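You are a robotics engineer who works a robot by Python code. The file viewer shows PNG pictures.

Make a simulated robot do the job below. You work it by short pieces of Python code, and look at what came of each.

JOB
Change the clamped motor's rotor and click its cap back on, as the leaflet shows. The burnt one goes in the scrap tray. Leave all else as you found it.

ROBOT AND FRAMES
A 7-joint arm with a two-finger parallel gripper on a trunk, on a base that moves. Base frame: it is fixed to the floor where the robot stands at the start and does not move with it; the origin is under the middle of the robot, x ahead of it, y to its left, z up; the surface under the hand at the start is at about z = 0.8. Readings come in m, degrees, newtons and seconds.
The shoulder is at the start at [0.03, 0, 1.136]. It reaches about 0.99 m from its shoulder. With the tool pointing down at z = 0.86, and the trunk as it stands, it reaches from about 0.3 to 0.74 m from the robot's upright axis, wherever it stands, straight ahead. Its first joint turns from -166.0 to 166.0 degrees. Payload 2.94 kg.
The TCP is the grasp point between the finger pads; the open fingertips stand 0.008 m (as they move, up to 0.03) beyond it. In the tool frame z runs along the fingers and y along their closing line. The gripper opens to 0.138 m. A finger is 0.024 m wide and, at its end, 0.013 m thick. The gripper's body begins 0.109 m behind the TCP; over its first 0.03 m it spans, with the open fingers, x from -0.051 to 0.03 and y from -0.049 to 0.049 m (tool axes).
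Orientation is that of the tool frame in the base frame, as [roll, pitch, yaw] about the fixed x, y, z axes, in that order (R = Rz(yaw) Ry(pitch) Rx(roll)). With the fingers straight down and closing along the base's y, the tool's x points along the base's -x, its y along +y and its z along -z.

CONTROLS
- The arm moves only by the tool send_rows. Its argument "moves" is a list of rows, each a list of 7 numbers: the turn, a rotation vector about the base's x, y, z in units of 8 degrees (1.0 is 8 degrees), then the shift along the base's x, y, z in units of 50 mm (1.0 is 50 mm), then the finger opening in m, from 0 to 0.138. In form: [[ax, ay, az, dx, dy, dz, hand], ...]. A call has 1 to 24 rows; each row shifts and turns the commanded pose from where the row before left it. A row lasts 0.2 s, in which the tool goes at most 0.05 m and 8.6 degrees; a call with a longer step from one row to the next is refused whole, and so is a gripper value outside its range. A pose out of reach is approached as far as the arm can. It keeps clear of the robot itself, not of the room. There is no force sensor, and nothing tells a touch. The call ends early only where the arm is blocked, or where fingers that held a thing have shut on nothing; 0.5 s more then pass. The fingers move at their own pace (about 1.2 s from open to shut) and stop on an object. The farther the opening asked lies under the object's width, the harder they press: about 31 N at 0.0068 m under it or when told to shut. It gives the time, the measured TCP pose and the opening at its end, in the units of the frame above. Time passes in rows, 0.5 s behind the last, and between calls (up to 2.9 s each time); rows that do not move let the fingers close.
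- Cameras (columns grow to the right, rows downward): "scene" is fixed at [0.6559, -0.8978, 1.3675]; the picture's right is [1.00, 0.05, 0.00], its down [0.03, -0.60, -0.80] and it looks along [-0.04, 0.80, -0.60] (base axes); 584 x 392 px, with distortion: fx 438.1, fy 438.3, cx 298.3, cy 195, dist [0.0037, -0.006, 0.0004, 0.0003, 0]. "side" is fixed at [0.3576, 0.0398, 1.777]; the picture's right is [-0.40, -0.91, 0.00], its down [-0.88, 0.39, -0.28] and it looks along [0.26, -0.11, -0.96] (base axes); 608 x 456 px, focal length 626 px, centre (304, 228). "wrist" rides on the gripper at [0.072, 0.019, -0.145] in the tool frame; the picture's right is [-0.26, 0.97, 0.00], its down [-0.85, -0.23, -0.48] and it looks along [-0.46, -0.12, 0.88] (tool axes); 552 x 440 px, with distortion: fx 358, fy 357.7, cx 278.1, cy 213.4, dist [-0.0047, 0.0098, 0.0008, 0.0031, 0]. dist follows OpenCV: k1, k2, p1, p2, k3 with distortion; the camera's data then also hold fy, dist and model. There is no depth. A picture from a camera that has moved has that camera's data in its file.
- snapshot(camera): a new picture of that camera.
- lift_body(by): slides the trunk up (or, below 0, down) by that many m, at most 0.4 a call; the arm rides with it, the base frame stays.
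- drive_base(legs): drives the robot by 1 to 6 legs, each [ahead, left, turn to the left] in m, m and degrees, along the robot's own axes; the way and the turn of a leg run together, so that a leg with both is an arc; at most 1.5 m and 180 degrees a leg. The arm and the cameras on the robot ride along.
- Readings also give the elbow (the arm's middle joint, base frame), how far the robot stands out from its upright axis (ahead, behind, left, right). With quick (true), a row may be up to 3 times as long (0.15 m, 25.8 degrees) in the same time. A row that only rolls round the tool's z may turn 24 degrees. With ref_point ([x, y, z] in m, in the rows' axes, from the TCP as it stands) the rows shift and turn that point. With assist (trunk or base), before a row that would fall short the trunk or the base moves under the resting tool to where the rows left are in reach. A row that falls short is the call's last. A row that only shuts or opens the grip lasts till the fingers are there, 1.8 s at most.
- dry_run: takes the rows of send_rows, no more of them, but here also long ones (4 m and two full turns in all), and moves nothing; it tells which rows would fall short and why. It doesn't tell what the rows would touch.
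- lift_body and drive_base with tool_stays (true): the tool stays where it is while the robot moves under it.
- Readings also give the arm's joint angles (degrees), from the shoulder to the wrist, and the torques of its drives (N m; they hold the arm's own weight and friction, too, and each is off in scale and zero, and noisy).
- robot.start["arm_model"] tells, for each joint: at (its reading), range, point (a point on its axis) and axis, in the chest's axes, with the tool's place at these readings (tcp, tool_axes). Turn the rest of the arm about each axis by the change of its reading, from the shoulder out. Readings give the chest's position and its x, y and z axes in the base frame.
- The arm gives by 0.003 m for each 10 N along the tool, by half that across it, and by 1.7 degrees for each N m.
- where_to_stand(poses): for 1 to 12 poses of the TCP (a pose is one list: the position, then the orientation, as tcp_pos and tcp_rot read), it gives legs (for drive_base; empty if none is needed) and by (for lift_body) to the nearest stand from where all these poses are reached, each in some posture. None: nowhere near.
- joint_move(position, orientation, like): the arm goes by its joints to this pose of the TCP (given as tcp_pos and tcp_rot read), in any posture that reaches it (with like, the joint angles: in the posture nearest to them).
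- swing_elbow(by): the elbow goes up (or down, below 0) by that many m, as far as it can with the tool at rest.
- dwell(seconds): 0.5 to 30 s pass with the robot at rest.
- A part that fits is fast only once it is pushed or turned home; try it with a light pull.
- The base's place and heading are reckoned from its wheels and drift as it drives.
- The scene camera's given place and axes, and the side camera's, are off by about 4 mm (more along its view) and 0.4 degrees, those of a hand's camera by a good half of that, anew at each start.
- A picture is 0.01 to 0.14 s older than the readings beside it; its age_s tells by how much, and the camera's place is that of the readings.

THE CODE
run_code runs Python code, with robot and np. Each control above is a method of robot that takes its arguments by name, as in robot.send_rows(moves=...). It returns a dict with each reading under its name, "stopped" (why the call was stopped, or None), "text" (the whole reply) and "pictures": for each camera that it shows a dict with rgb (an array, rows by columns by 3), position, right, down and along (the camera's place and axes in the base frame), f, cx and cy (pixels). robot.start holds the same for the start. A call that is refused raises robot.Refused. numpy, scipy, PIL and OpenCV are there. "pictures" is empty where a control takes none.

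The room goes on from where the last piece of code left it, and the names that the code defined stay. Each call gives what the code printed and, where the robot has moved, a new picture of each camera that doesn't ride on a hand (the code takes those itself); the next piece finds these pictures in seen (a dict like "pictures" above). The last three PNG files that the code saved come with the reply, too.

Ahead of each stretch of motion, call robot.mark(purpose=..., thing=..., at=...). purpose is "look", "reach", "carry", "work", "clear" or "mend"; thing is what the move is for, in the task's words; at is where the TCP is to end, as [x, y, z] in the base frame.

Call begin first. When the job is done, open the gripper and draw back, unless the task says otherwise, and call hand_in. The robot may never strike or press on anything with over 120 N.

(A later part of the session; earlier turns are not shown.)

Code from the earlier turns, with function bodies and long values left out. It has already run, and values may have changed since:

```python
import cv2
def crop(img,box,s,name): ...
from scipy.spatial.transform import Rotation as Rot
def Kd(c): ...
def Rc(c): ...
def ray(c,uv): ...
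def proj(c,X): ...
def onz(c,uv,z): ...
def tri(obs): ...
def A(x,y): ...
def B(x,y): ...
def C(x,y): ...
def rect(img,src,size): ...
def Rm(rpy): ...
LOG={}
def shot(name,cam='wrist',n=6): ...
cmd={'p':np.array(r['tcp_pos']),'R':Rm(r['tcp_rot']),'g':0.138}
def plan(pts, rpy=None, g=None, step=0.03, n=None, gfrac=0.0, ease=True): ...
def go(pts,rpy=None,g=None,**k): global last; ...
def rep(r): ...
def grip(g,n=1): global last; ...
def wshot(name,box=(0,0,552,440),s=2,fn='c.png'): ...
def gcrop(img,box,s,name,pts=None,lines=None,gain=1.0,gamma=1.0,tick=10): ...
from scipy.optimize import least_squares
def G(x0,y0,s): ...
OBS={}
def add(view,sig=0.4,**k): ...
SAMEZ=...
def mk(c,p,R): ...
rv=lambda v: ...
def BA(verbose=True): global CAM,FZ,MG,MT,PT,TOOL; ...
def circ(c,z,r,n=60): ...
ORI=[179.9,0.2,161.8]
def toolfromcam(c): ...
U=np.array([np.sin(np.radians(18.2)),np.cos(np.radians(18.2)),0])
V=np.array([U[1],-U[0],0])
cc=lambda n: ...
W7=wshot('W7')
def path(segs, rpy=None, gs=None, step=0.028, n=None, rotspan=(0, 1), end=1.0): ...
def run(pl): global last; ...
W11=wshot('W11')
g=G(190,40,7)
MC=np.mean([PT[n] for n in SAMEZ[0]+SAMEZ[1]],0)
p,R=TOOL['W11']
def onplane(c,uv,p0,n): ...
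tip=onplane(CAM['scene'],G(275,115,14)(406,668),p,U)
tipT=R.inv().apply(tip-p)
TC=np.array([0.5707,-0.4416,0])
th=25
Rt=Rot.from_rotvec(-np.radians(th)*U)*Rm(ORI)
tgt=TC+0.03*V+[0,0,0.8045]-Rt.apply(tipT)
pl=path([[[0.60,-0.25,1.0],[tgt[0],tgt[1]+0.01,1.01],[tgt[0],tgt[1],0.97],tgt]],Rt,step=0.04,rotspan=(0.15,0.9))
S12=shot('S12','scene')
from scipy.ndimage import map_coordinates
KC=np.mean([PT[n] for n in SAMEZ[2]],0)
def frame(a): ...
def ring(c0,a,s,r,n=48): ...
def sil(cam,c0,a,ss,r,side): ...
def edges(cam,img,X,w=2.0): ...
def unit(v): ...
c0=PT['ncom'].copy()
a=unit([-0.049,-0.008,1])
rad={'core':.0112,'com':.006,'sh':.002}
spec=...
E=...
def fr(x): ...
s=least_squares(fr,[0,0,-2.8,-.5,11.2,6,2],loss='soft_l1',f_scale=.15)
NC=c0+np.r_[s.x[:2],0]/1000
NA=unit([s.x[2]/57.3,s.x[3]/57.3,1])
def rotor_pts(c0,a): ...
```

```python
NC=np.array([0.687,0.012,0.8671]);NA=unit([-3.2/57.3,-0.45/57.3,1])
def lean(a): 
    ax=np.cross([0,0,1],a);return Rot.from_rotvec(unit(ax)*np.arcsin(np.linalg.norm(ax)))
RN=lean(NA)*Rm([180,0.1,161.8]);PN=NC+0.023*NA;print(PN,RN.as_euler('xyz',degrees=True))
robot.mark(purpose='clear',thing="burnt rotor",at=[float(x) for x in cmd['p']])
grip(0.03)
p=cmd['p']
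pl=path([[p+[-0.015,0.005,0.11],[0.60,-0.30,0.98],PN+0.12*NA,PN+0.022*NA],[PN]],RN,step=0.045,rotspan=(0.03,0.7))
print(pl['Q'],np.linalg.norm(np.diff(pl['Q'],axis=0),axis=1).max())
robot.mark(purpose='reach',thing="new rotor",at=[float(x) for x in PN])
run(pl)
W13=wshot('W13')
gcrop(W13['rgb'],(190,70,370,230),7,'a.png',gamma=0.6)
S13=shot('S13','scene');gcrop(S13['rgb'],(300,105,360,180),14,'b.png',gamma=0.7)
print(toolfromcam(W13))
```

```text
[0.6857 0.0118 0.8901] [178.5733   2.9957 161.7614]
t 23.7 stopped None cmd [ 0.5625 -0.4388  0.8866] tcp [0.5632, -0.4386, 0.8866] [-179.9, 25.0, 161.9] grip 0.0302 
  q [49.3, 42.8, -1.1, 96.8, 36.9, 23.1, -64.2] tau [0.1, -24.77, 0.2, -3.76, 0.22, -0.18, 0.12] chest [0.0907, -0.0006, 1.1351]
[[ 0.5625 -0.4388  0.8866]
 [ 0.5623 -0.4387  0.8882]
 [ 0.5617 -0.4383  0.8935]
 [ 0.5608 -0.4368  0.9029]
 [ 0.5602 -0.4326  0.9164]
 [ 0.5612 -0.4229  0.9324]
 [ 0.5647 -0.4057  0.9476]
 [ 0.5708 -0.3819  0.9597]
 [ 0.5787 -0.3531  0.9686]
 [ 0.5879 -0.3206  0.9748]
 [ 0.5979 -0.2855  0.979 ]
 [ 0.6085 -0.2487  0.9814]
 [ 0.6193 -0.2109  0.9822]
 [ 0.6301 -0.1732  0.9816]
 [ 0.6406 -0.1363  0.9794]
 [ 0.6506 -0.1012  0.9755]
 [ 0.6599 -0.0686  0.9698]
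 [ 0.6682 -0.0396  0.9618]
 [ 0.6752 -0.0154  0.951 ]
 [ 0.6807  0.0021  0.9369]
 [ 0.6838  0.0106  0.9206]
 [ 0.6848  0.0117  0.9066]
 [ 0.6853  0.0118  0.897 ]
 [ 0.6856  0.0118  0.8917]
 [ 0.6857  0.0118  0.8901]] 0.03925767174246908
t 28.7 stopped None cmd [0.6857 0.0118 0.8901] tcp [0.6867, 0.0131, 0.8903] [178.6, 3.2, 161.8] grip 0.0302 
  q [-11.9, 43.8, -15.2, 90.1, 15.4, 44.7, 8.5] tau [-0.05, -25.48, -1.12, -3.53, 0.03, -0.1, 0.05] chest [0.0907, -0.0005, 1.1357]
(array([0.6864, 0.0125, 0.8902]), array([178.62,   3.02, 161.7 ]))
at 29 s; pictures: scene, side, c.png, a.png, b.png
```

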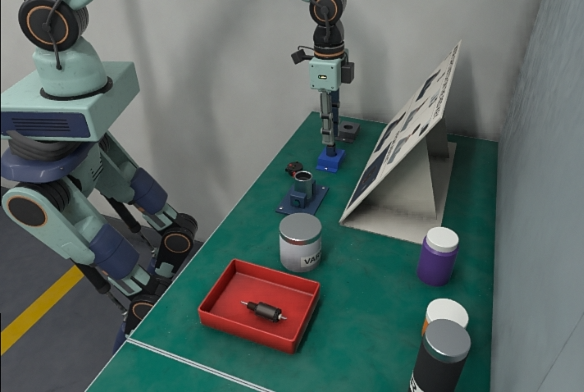

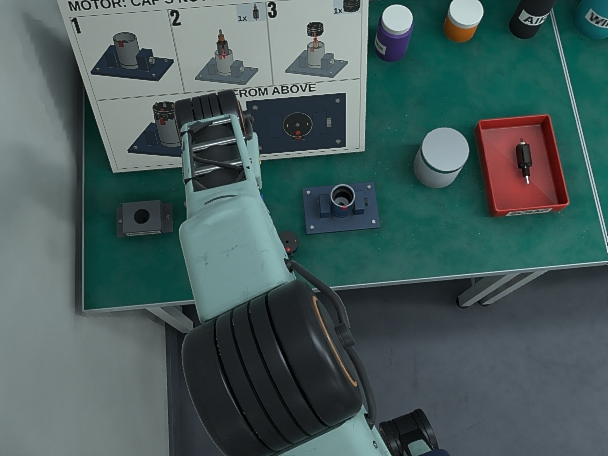

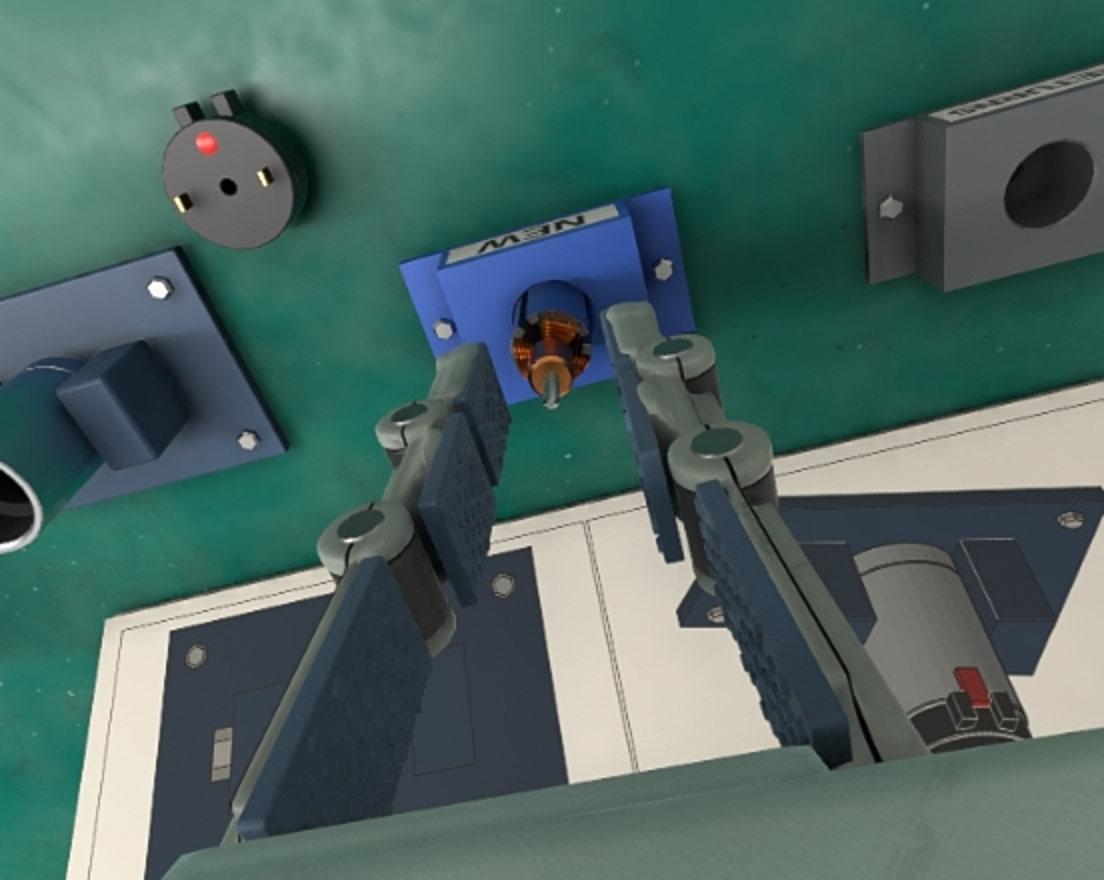

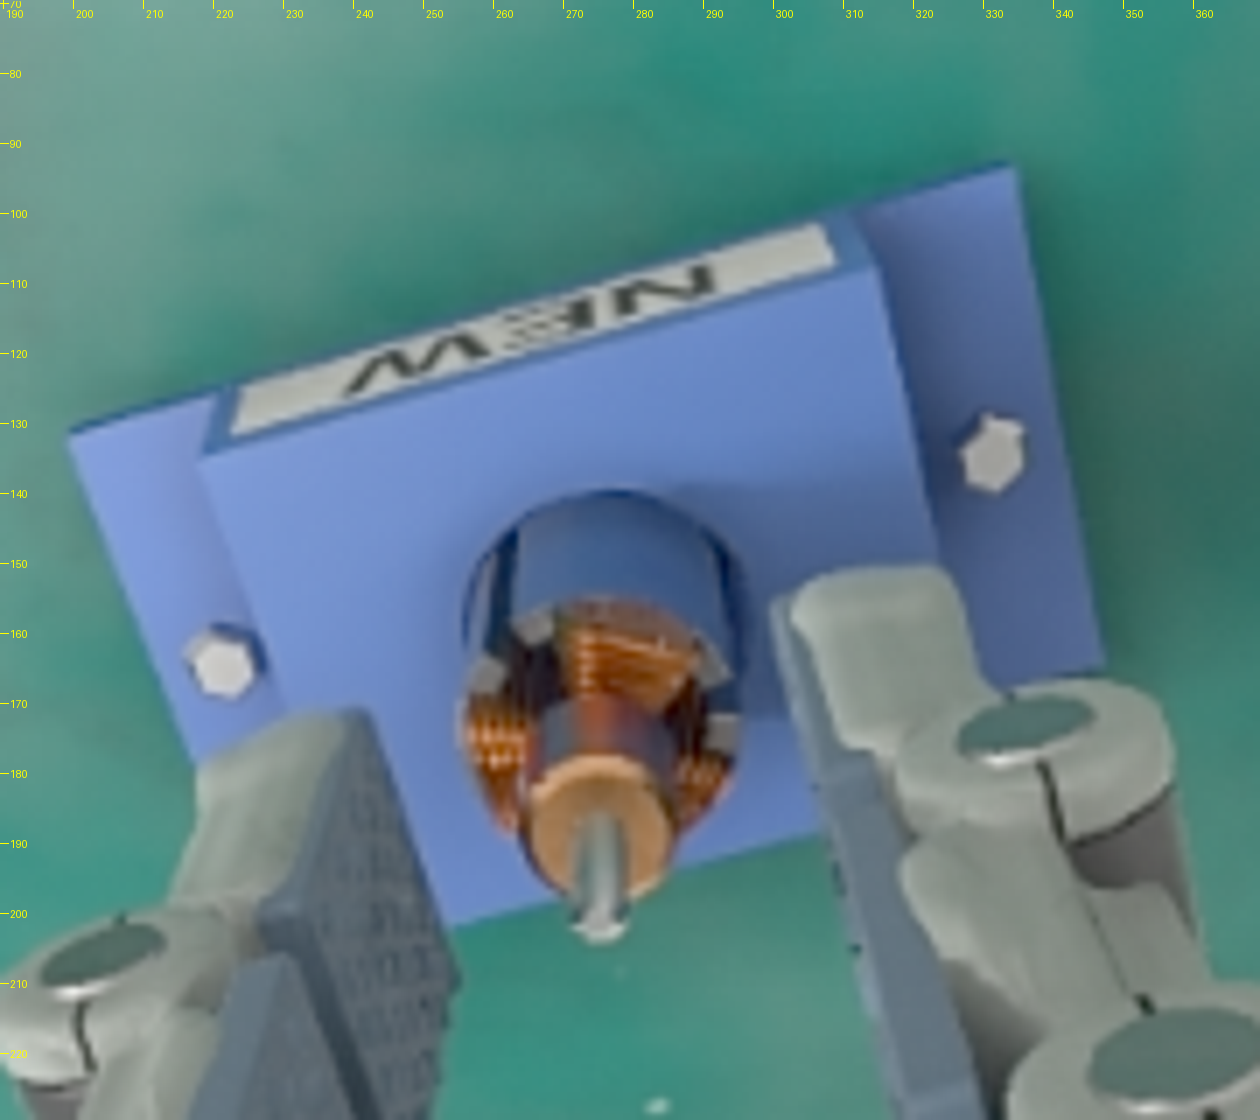

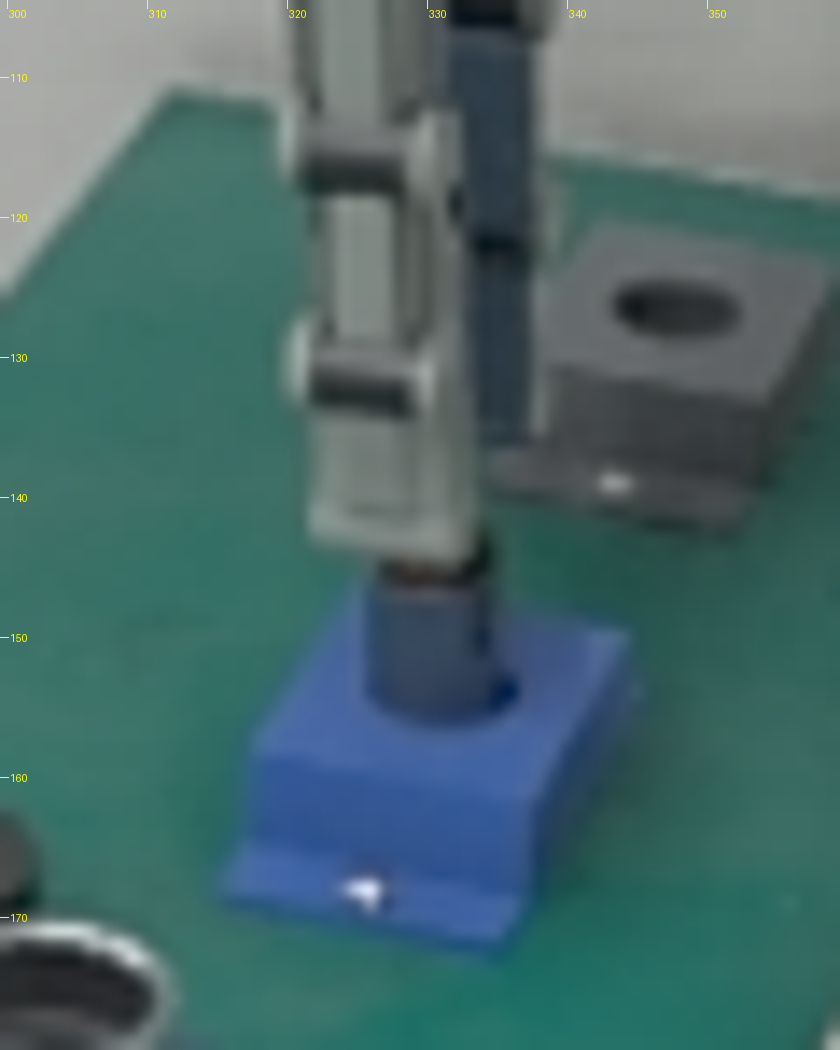

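```python
g=G(190,70,7)
add('W13',bb=g(222,667),bb2=g(993,456),kNR=g(198,459),kNL=g(877,267),ncom=g(600,829),ntip=g(599,922),bNL=C(159,288),bFL=C(248,440),pNL=C(175,249),pFL=C(286,451),chole=C(229,186),gb=C(891,207),gNR=C(946,126),gFR=C(945,292),gh=C(1049,184),lf=C(105,618),lb=C(196,656),s2=g(657,1106))
add('W13',cdot=C(207,144));add('W11',cdot=C(743.5,4))
BA()
MC=np.mean([PT[n] for n in SAMEZ[0]+SAMEZ[1]],0);KC=np.mean([PT[n] for n in SAMEZ[2]],0);print(MC,KC,PT['otip'],PT['ntip'],PT['ncom'],PT['chole'])
p,R=TOOL['W13']
for n in('ncom','ntip'):print(n,R.inv().apply(PT[n]-p))
print(R.inv().apply(KC+[-.0013,-.0001,0]-p))
```

```text
cost 129.71988832382215 641 203
(array([-0.2802,  1.0009, -0.1617, -0.2048,  0.2659,  0.0445]), array([-0.7445,  1.047 ,  1.7031,  0.1147,  0.2293, -0.2935]), array([-0.0195, -0.184 , -0.146 , -0.0726,  0.0982,  0.0695]), np.float64(11.623712120936888), np.float64(33.20352912614241), {'138': array([7.2, 0.7, 2. ]), '28': array([28.5, -0.7,  3.1]), '36': array([28.8, -0.1,  2.8]), '46': array([28. ,  0.6,  3.2]), '60': array([27.2,  0.4,  3.2])})
W2 rms 0.19 {}
W1 rms 0.19 {}
W0 rms 0.22 {}
scene rms 0.29 {}
side rms 0.33 {'s1': array([-1.6, -0. ])}
W3 rms 0.2 {}
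W4 rms 0.22 {}
W5 rms 0.29 {'kNR': array([-0.4,  1.2])}
W6 rms 0.18 {}
W7 rms 0.36 {}
W9 rms 0.15 {}
W11 rms 0.28 {}
W13 rms 0.23 {'ntip': array([-0. , -0.9])}
fing rms 0.55 {2: array([-0.2, -1.1]), 3: array([-0.2,  1.1]), 5: array([-0.8, -1.2]), 7: array([ 0.4, -1.6]), 10: array([1., 1.])}
W2 [ 0.6294 -0.148   0.9548] [-179.73   -0.36  161.64]
W1 [ 0.5541 -0.2162  1.0046] [-179.94   -0.02  179.81]
W0 [ 0.4639 -0.2149  1.0049] [-179.97   -0.03  179.81]
W3 [ 0.6273 -0.145   0.8969] [-179.94    0.09  161.58]
W4 [ 0.6271 -0.1457  0.8979] [-179.85   -0.07  161.57]
W5 [ 0.6295 -0.1462  0.9487] [-179.9     0.08  161.6 ]
W6 [ 0.6038 -0.0414  0.8478] [179.76  -0.02 162.04]
W7 [ 0.6047 -0.0413  0.8387] [179.91  -0.01 162.06]
W9 [ 0.6293 -0.1461  0.897 ] [179.77   0.18 162.06]
W11 [ 0.6295 -0.1463  0.9869] [179.84   0.29 162.12]
W13 [0.6865 0.0122 0.8903] [178.66   3.11 161.74]
[ 0.6285 -0.1463  0.8065] [0.6913 0.0119 0.8221] [ 0.6287 -0.1464  0.887 ] [0.6873 0.0113 0.8807] [0.6877 0.0116 0.8673] [ 0.6064 -0.0417  0.8207]
ncom [-0.0001 -0.0007  0.023 ]
ntip [-0.0005 -0.0009  0.0096]
[ 0.0002 -0.0009  0.0682]
at 29 s; pictures: none, as the robot has not moved
```

```python
d=-0.0008*U
last=robot.send_rows(moves=[[0,0,0,*map(float,d/.05),0.03],[0,0,0,0,0,0,0.004]]);cmd['p']=cmd['p']+d;cmd['g']=0.004;rep(last)
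W14=wshot('W14')
gcrop(W14['rgb'],(190,70,370,230),7,'a.png',gamma=0.6)
print(toolfromcam(W14))
```

```text
t 29.6 stopped None cmd [0.6855 0.0111 0.8901] tcp [0.6851, 0.0115, 0.8891] [178.8, 2.9, 161.7] grip 0.012 
  q [-11.8, 43.9, -15.1, 90.1, 15.3, 44.8, 8.4] tau [-0.16, -25.72, -1.61, -3.93, -0.03, -0.01, 0.06] chest [0.0907, -0.0005, 1.1357]
(array([0.6846, 0.0116, 0.8901]), array([178.69,   2.8 , 161.72]))
at 30 s; pictures: scene, side, c.png, a.png
```

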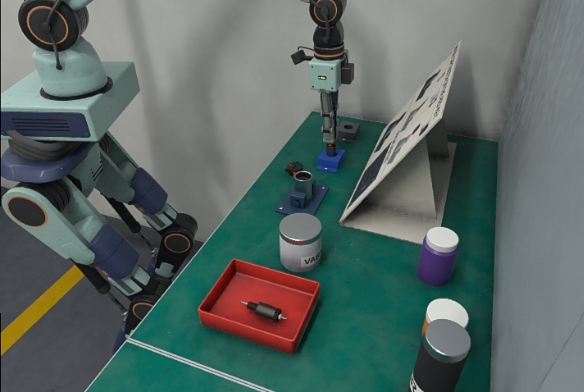

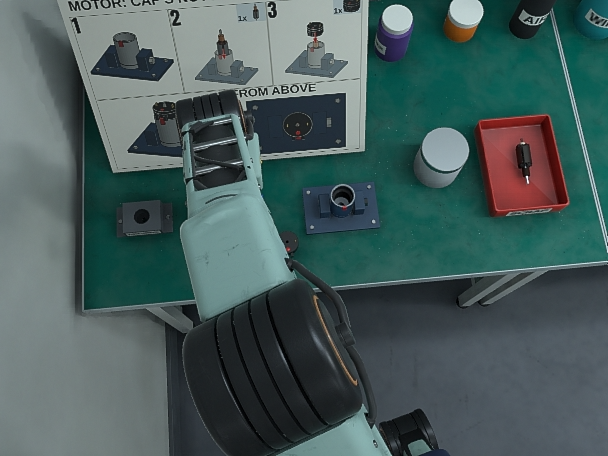

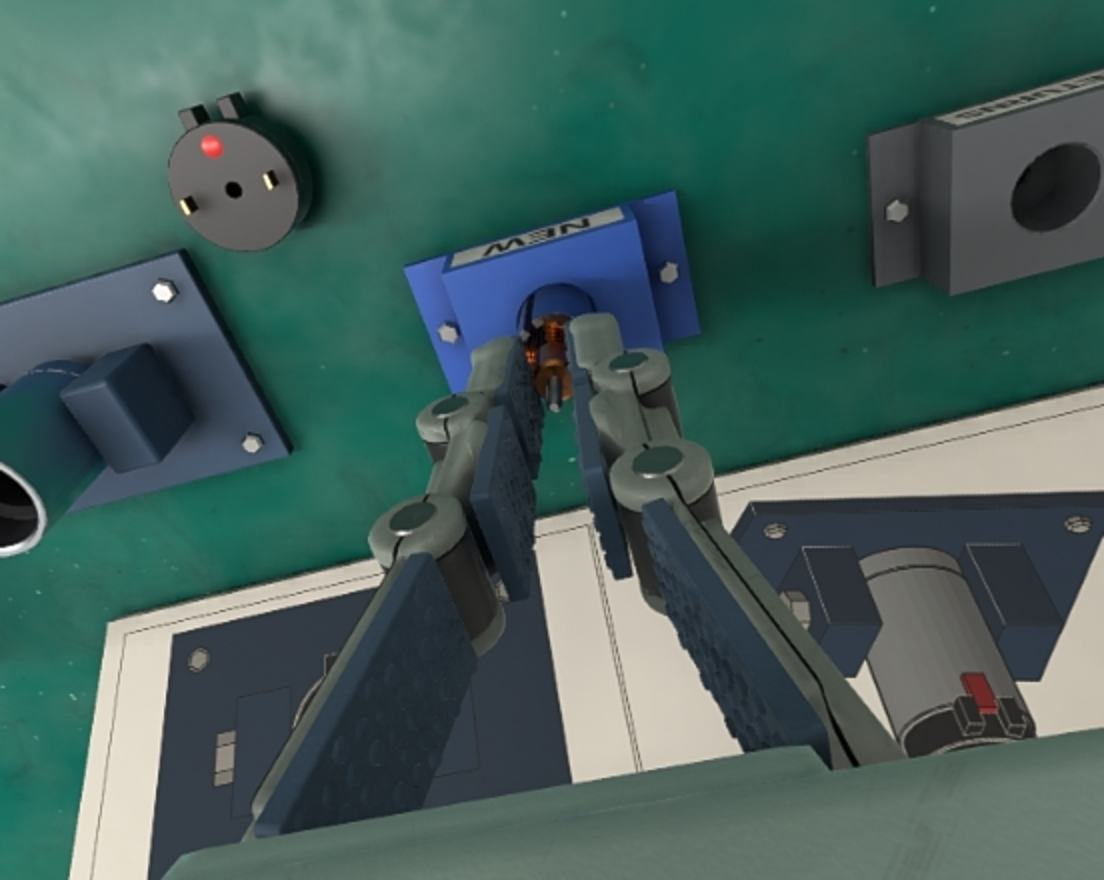

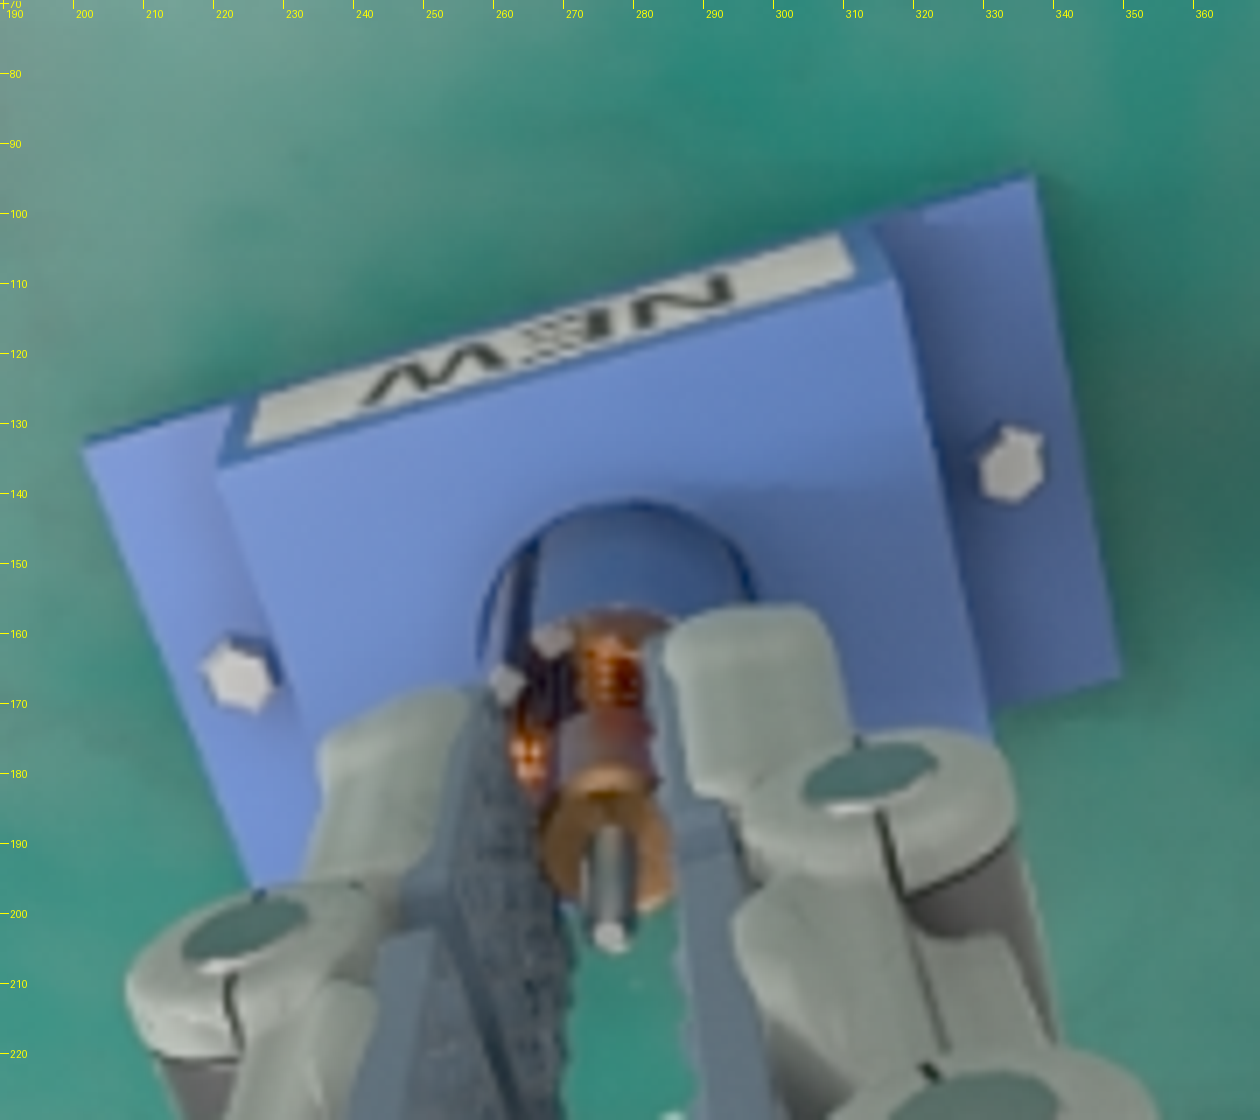

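```python
p=cmd['p'];mx,my=0.6277,-0.1463
pl=path([[p+[0,0,0.04]],[p+[0,0,0.115],[mx,my,1.012],[mx,my,0.972]],[[mx,my,0.966]]],[180,0.1,161.8],step=0.034,rotspan=(0.18,0.8))
print(np.c_[np.linalg.norm((pl['Q']-MC)[:,:2],axis=1),pl['Q'][:,2]-.089].T)
robot.mark(purpose='carry',thing="new rotor",at=[mx,my,0.895])
run(pl)
W15=wshot('W15')
gcrop(W15['rgb'],(190,40,360,230),7,'a.png',gamma=0.6)
S15=shot('S15','scene',12);gcrop(S15['rgb'],(275,125,335,205),14,'b.png',gamma=0.7)
print(toolfromcam(W15))
```

```text
[[0.1673 0.1673 0.1673 0.1673 0.1673 0.1632 0.1475 0.1237 0.0965 0.0689
  0.0434 0.0219 0.0065 0.0007 0.0008 0.0008]
 [0.8011 0.803  0.8097 0.8217 0.8389 0.8603 0.8801 0.8942 0.9028 0.9067
  0.9066 0.9028 0.8954 0.8856 0.879  0.877 ]]
t 33.0 stopped None cmd [ 0.6277 -0.1463  0.966 ] tcp [0.6276, -0.1461, 0.9672] [-179.7, 0.1, 161.8] grip 0.012 
  q [2.5, 34.3, -18.2, 93.2, 12.3, 54.4, -6.9] tau [0.54, -23.76, -1.7, -4.08, -0.06, -0.04, 0.02] chest [0.0908, -0.0005, 1.1357]
(array([ 0.628 , -0.1464,  0.9663]), array([-179.82,    0.05,  161.89]))
at 33 s; pictures: scene, side, c.png, a.png, b.png
```

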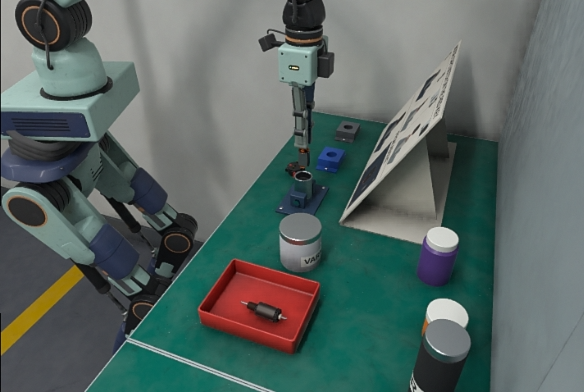

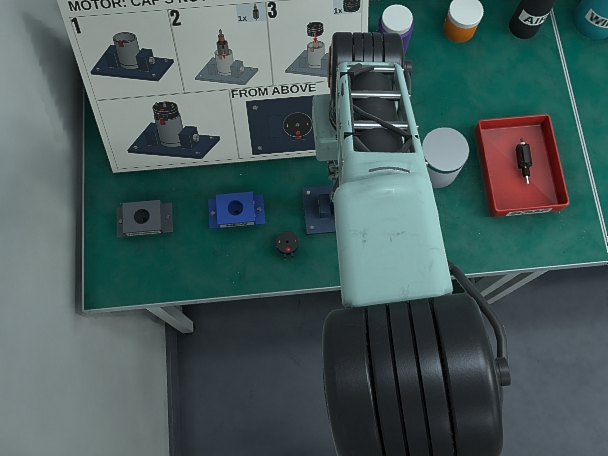

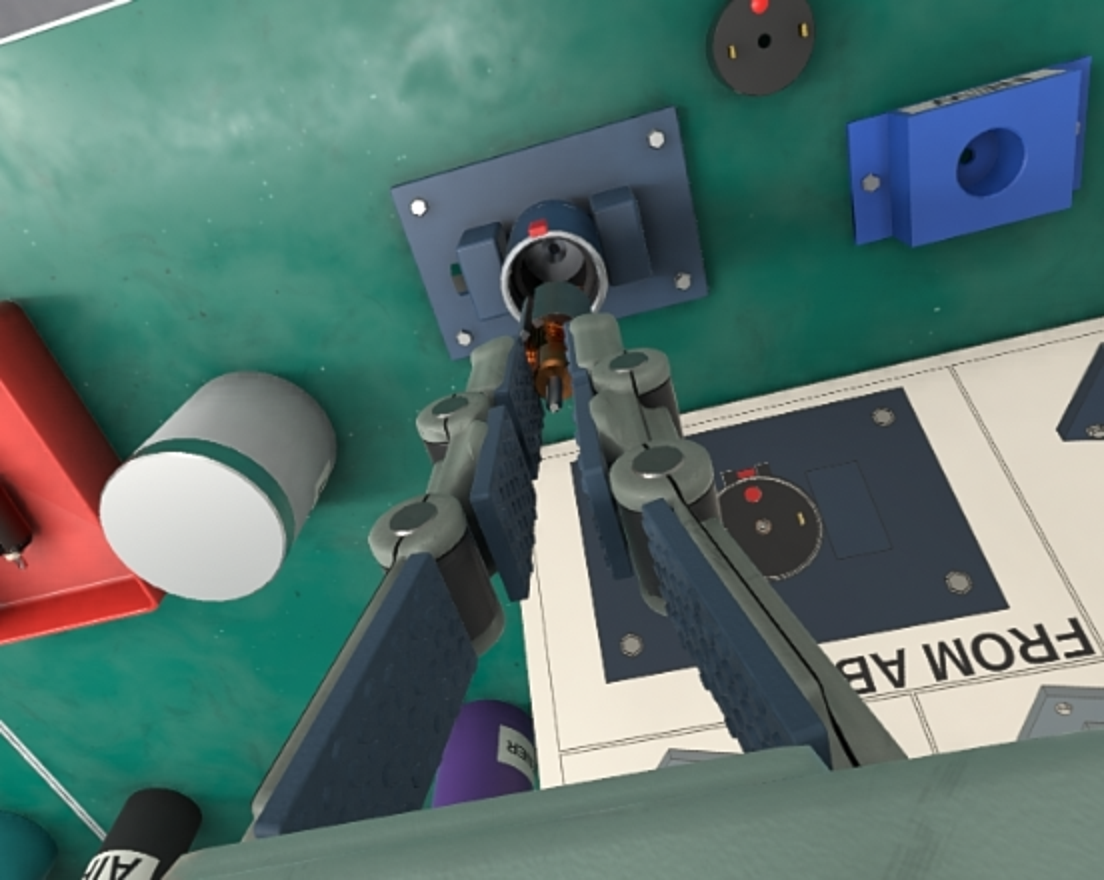

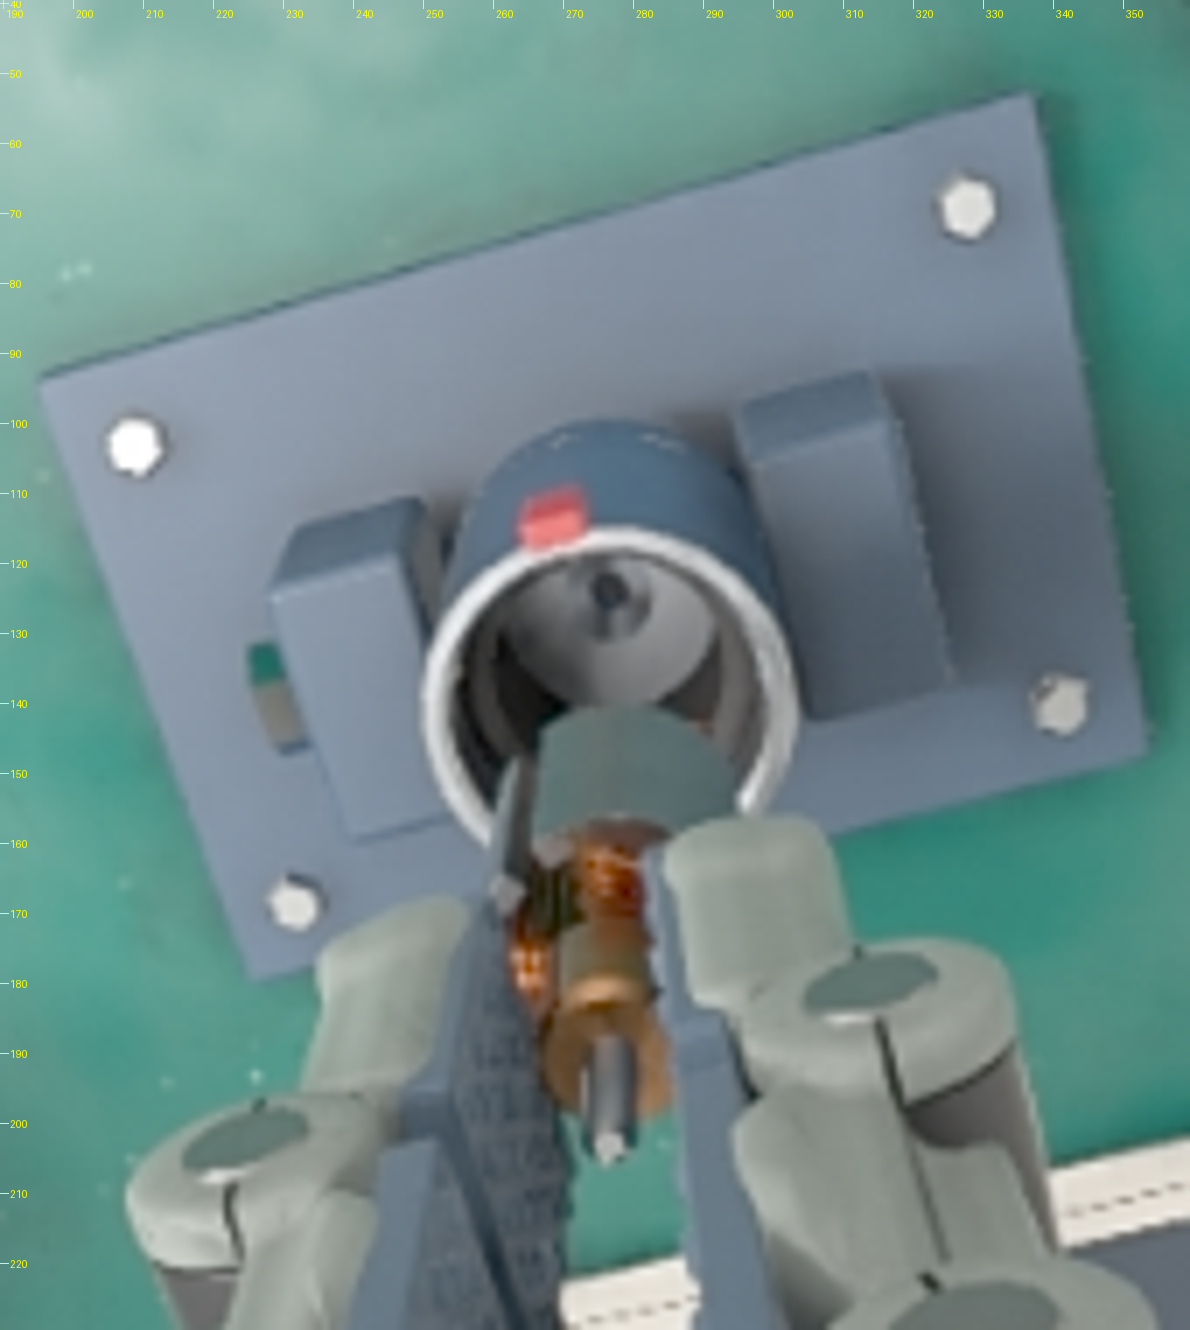

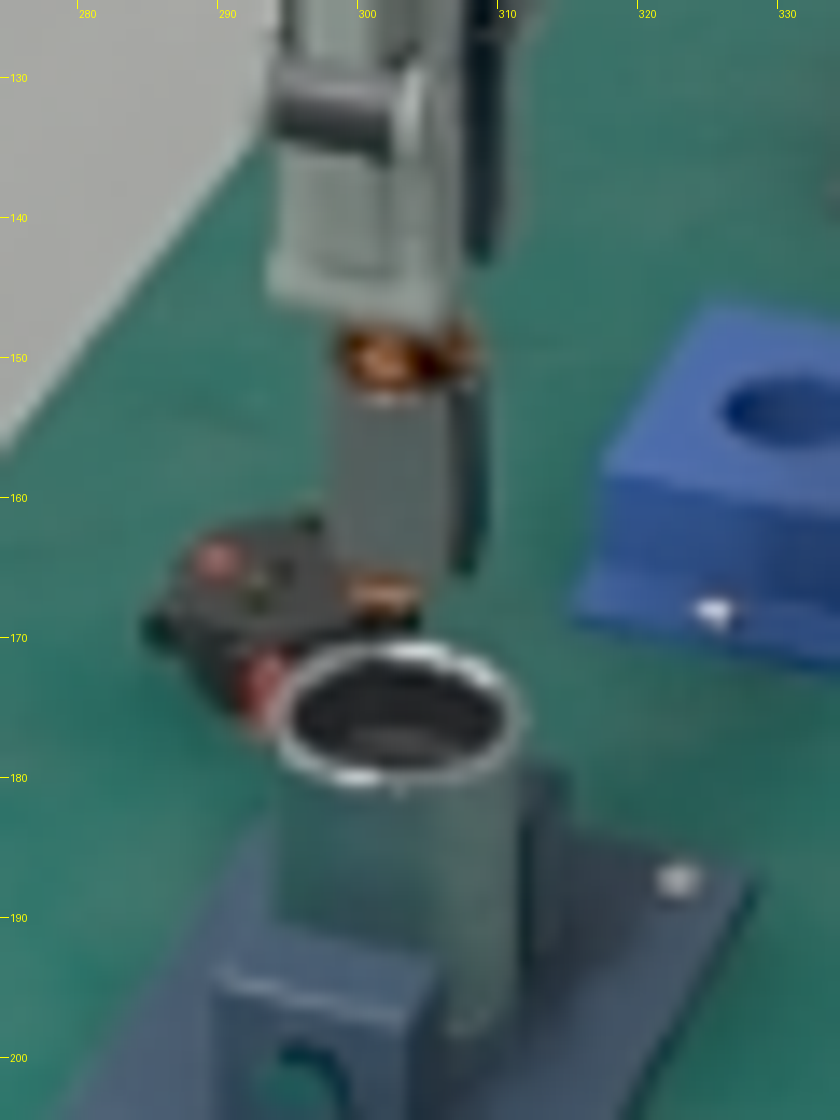

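```python
def pnp(v):
    c=LOG[v];ns=[n for n in OBS[v] if n in PT];Mp=MT['position'];MR=Rot.from_matrix(Rc(MT).T)
    pc,rc=toolfromcam(c);p0=(pc+c['r']['tcp_pos'])/2;R0=Rot.concatenate([Rm(rc),Rm(c['r']['tcp_rot'])]).mean()
    def f(x,out=False):
        p=p0+x[:3]/1000;R=rv(x[3:])*R0;cam=mk(c,p+R.apply(Mp),R*MR)
        e=proj(cam,[PT[n] for n in ns])-np.array([OBS[v][n][0] for n in ns])
        if out:return p,R,cam,e
        return np.r_[e.ravel()/.25,x[:3]/.5,x[3:]/.08]
    s=least_squares(f,np.zeros(6),loss='soft_l1',f_scale=2);p,R,cam,e=f(s.x,True);TOOL[v]=(p,R);CAM[v]=cam
    print(v,p,R.as_euler('xyz',degrees=True).round(2),'rms',e.std().round(2));return p,R
g=G(190,70,7)
add('W14',bb=g(238,680),bb2=g(1011,466),kNR=g(215,470),kNL=g(897,278),bNL=C(164,292),bFL=C(252,443.5),pNL=C(180,253),gb=C(897,211),lf=C(108,622),lb=C(199,660))
g=G(190,40,7)
add('W15',bNR=g(134,447),bNL=g(967,208),bFL=g(1060,705),bFR=g(294,906),pNR=g(36,381),pNL=g(1031,95),pFL=g(1149,754),pFR=g(249,981),s1=g(84,268),key=g(556,529),bb=C(871,183),kFR=C(912,246),kFL=C(1071,207),s2=C(937,309),chole=C(764.5,41),lb=C(631,645))
p,R=pnp('W14')
NC=PT['ncom'];ncT=R.inv().apply(NC-p);naT=R.inv().apply(unit(NC-(KC+[-.0013,-.0001,0])));print(ncT,naT)
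p,R=pnp('W15')
def show(v,ncT,naT,S=None):
    p,R=TOOL[v];c=p+R.apply(ncT);a=R.apply(naT)
    rings=[ring(c,a,s_,r_) for s_,r_ in((-.0008,.006),(-.02,.0112),(.0135,.002),(-.053,.0112))]
    can=[circ(MC,.8637,.019),circ(MC,.8637,.0165)]
    gcrop(LOG[v]['rgb'],(240,105,315,215),12,'a.png',gamma=0.6,pts=np.vstack([proj(CAM[v],q) for q in rings+can]))
    if S is not None: gcrop(S['rgb'],(285,140,320,190),24,'b.png',gamma=0.7,pts=np.vstack([proj(CAM['scene'],q) for q in rings+can]))
    for s_ in(0,-.053,-.0665): d=c+s_*a-MC;print(s_,'xy off mm',(d[:2]*1000).round(2),'z',(c+s_*a)[2].round(4))
show('W15',ncT,naT,S15)
```

```text
W14 [0.6854 0.0113 0.8894] [178.68   2.77 161.71] rms 0.25
[-0.001   0.0005  0.0222] [-0.0006  0.0025 -1.    ]
W15 [ 0.6288 -0.1457  0.9659] [-179.79    0.04  161.85] rms 14.54
0 xy off mm [1.43 0.71] z 0.9436
-0.053 xy off mm [1.34 0.39] z 0.8906
-0.0665 xy off mm [1.31 0.31] z 0.8771
at 33 s; pictures: a.png, b.png
```

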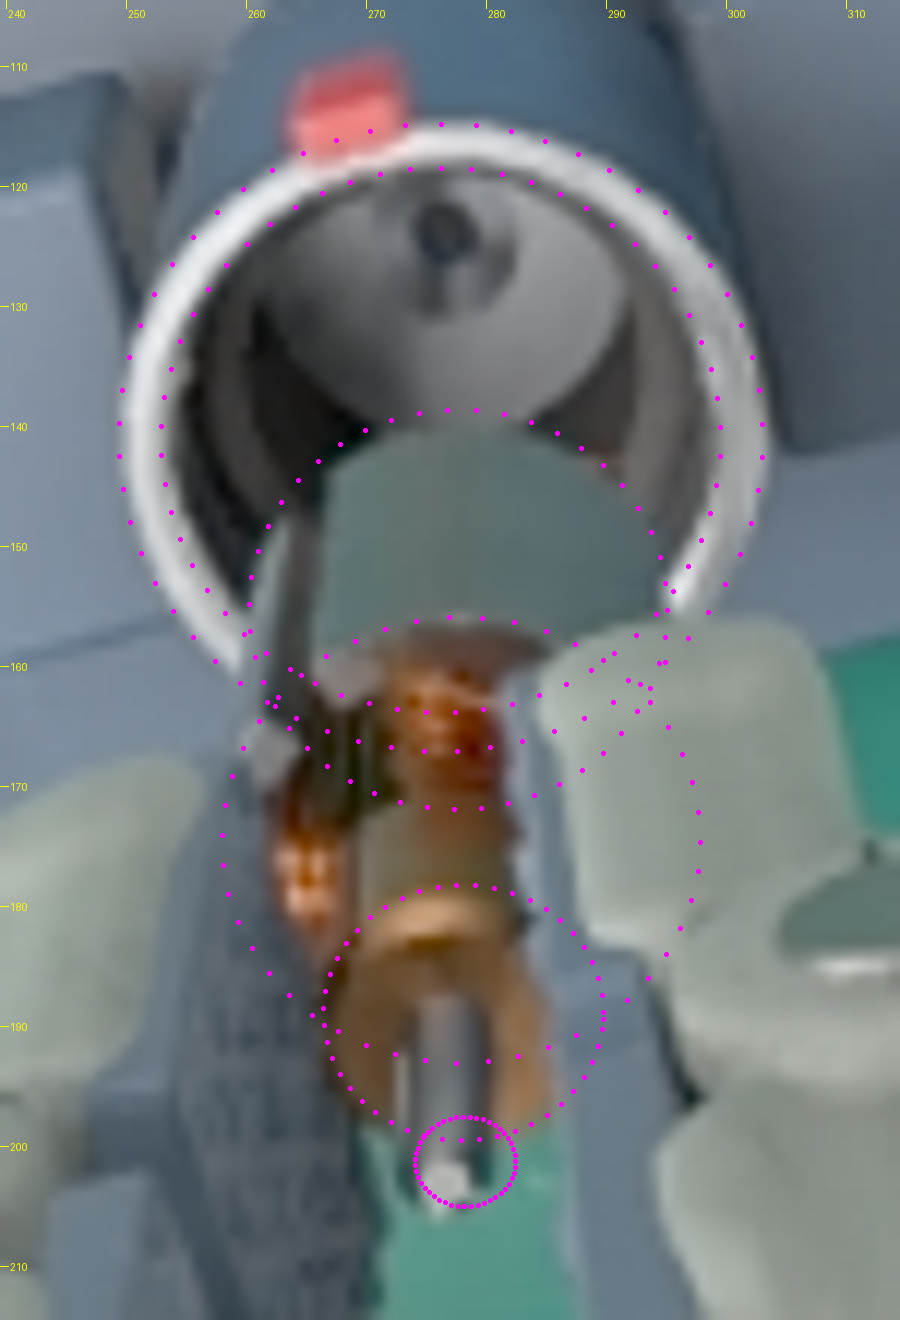

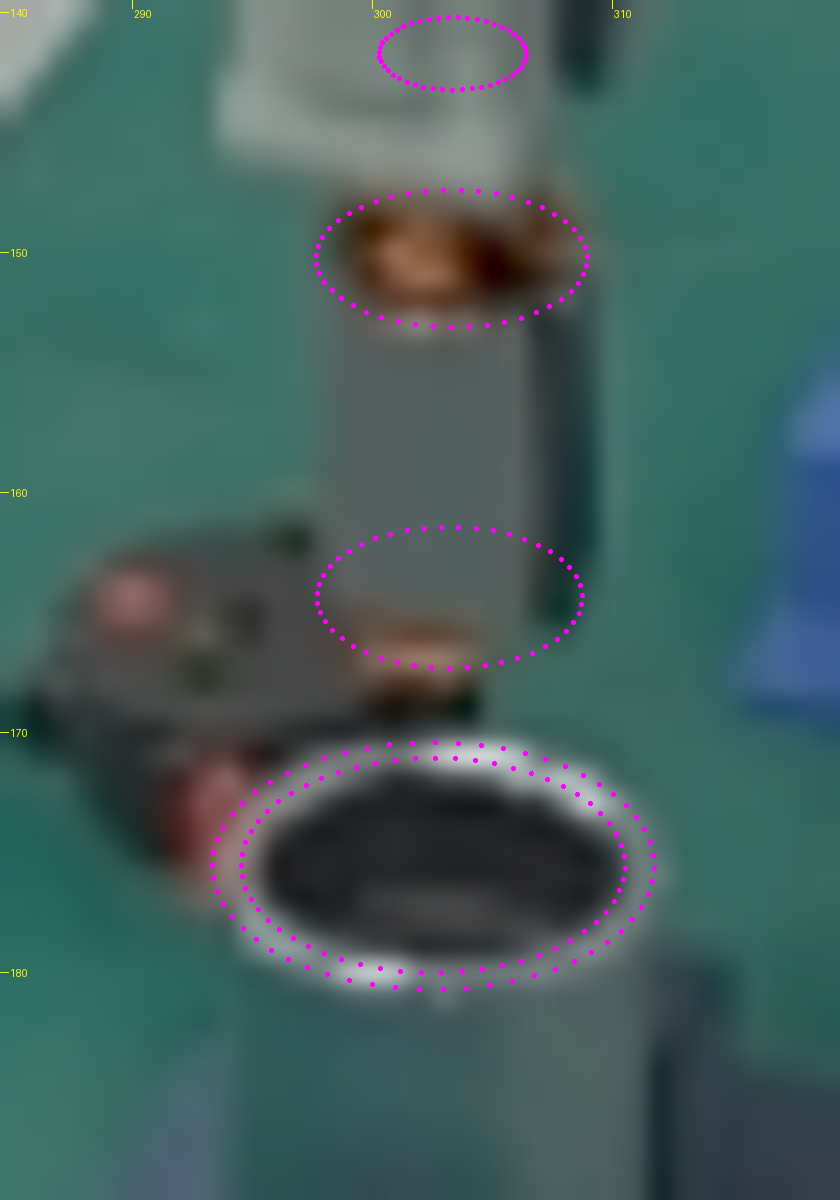

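```python
del OBS['W15']['lb'];p,R=pnp('W15')
ncT=np.array([-0.0012,0.0,0.0222]);naT=unit([0.002,-0.006,-1])
def track(v,ref,names=None,hw=7,sr=8):
    # find known landmarks in view v by warping patches from view ref (local horizontal plane)
    c=LOG[v];pc,rc=toolfromcam(c);p=(pc+c['r']['tcp_pos'])/2;R=Rot.concatenate([Rm(rc),Rm(c['r']['tcp_rot'])]).mean()
    cam=mk(c,p+R.apply(MT['position']),R*Rot.from_matrix(Rc(MT).T));OBS[v]={}
    for n in OBS[ref]:
        if n not in PT or (names and n not in names) or n in('dot','otip','ntip','ncom','hole'): continue
        q=proj(cam,PT[n])[0]
        if not(hw+sr<q[0]<551-hw-sr and hw+sr<q[1]<439-hw-sr): continue
        X=PT[n]+np.array([[1,1,0],[1,-1,0],[-1,-1,0],[-1,1,0]])*.005
        a=proj(cam,X)-q;b=proj(CAM[ref],X);H=cv2.getPerspectiveTransform(np.float32((a+hw)*5),np.float32(b))
        T=cv2.warpPerspective(np.float32(LOG[ref]['rgb']),H,(hw*10+1,hw*10+1),flags=cv2.INTER_CUBIC|cv2.WARP_INVERSE_MAP)
        m=hw+sr;I=cv2.warpAffine(np.float32(c['rgb']),np.array([[.2,0,q[0]-m],[0,.2,q[1]-m]]),(m*10+1,m*10+1),flags=cv2.INTER_CUBIC|cv2.WARP_INVERSE_MAP)
        _,sc,_,l=cv2.minMaxLoc(cv2.matchTemplate(I,T,cv2.TM_CCOEFF_NORMED))
        if sc>.85: OBS[v][n]=(q+np.array(l)/5-sr,.4)
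    print(list(OBS[v]));return pnp(v)
mx,my=0.6267,-0.1464
go([[mx,my,0.955],[mx,my,0.921]],n=7)
W16=wshot('W16');S16=shot('S16','scene')
track('W16','W9');show('W16',ncT,naT,S16)
```

```text
W15 [ 0.6287 -0.1456  0.966 ] [-179.76    0.07  161.86] rms 0.22
t 34.8 stopped None cmd [ 0.6267 -0.1464  0.921 ] tcp [0.6275, -0.1454, 0.9221] [-179.8, 0.1, 161.8] grip 0.012 
  q [2.4, 38.3, -18.4, 95.2, 14.9, 48.8, -8.9] tau [0.08, -23.18, -1.33, -4.01, -0.11, 0.0, 0.08] chest [0.0902, -0.0008, 1.1365]
['bNR', 'bNL', 'bFL', 'pNR', 'pNL', 'pFL', 's1', 'key', 'bb', 'kFR', 's2', 'chole']
W16 [ 0.6273 -0.1461  0.9213] [-179.81    0.04  161.79] rms 0.08
0 xy off mm [-0.05 -0.29] z 0.8991
-0.053 xy off mm [ 0.13 -0.2 ] z 0.8461
-0.0665 xy off mm [ 0.18 -0.18] z 0.8326
at 35 s; pictures: scene, side, c.png, a.png, b.png
```

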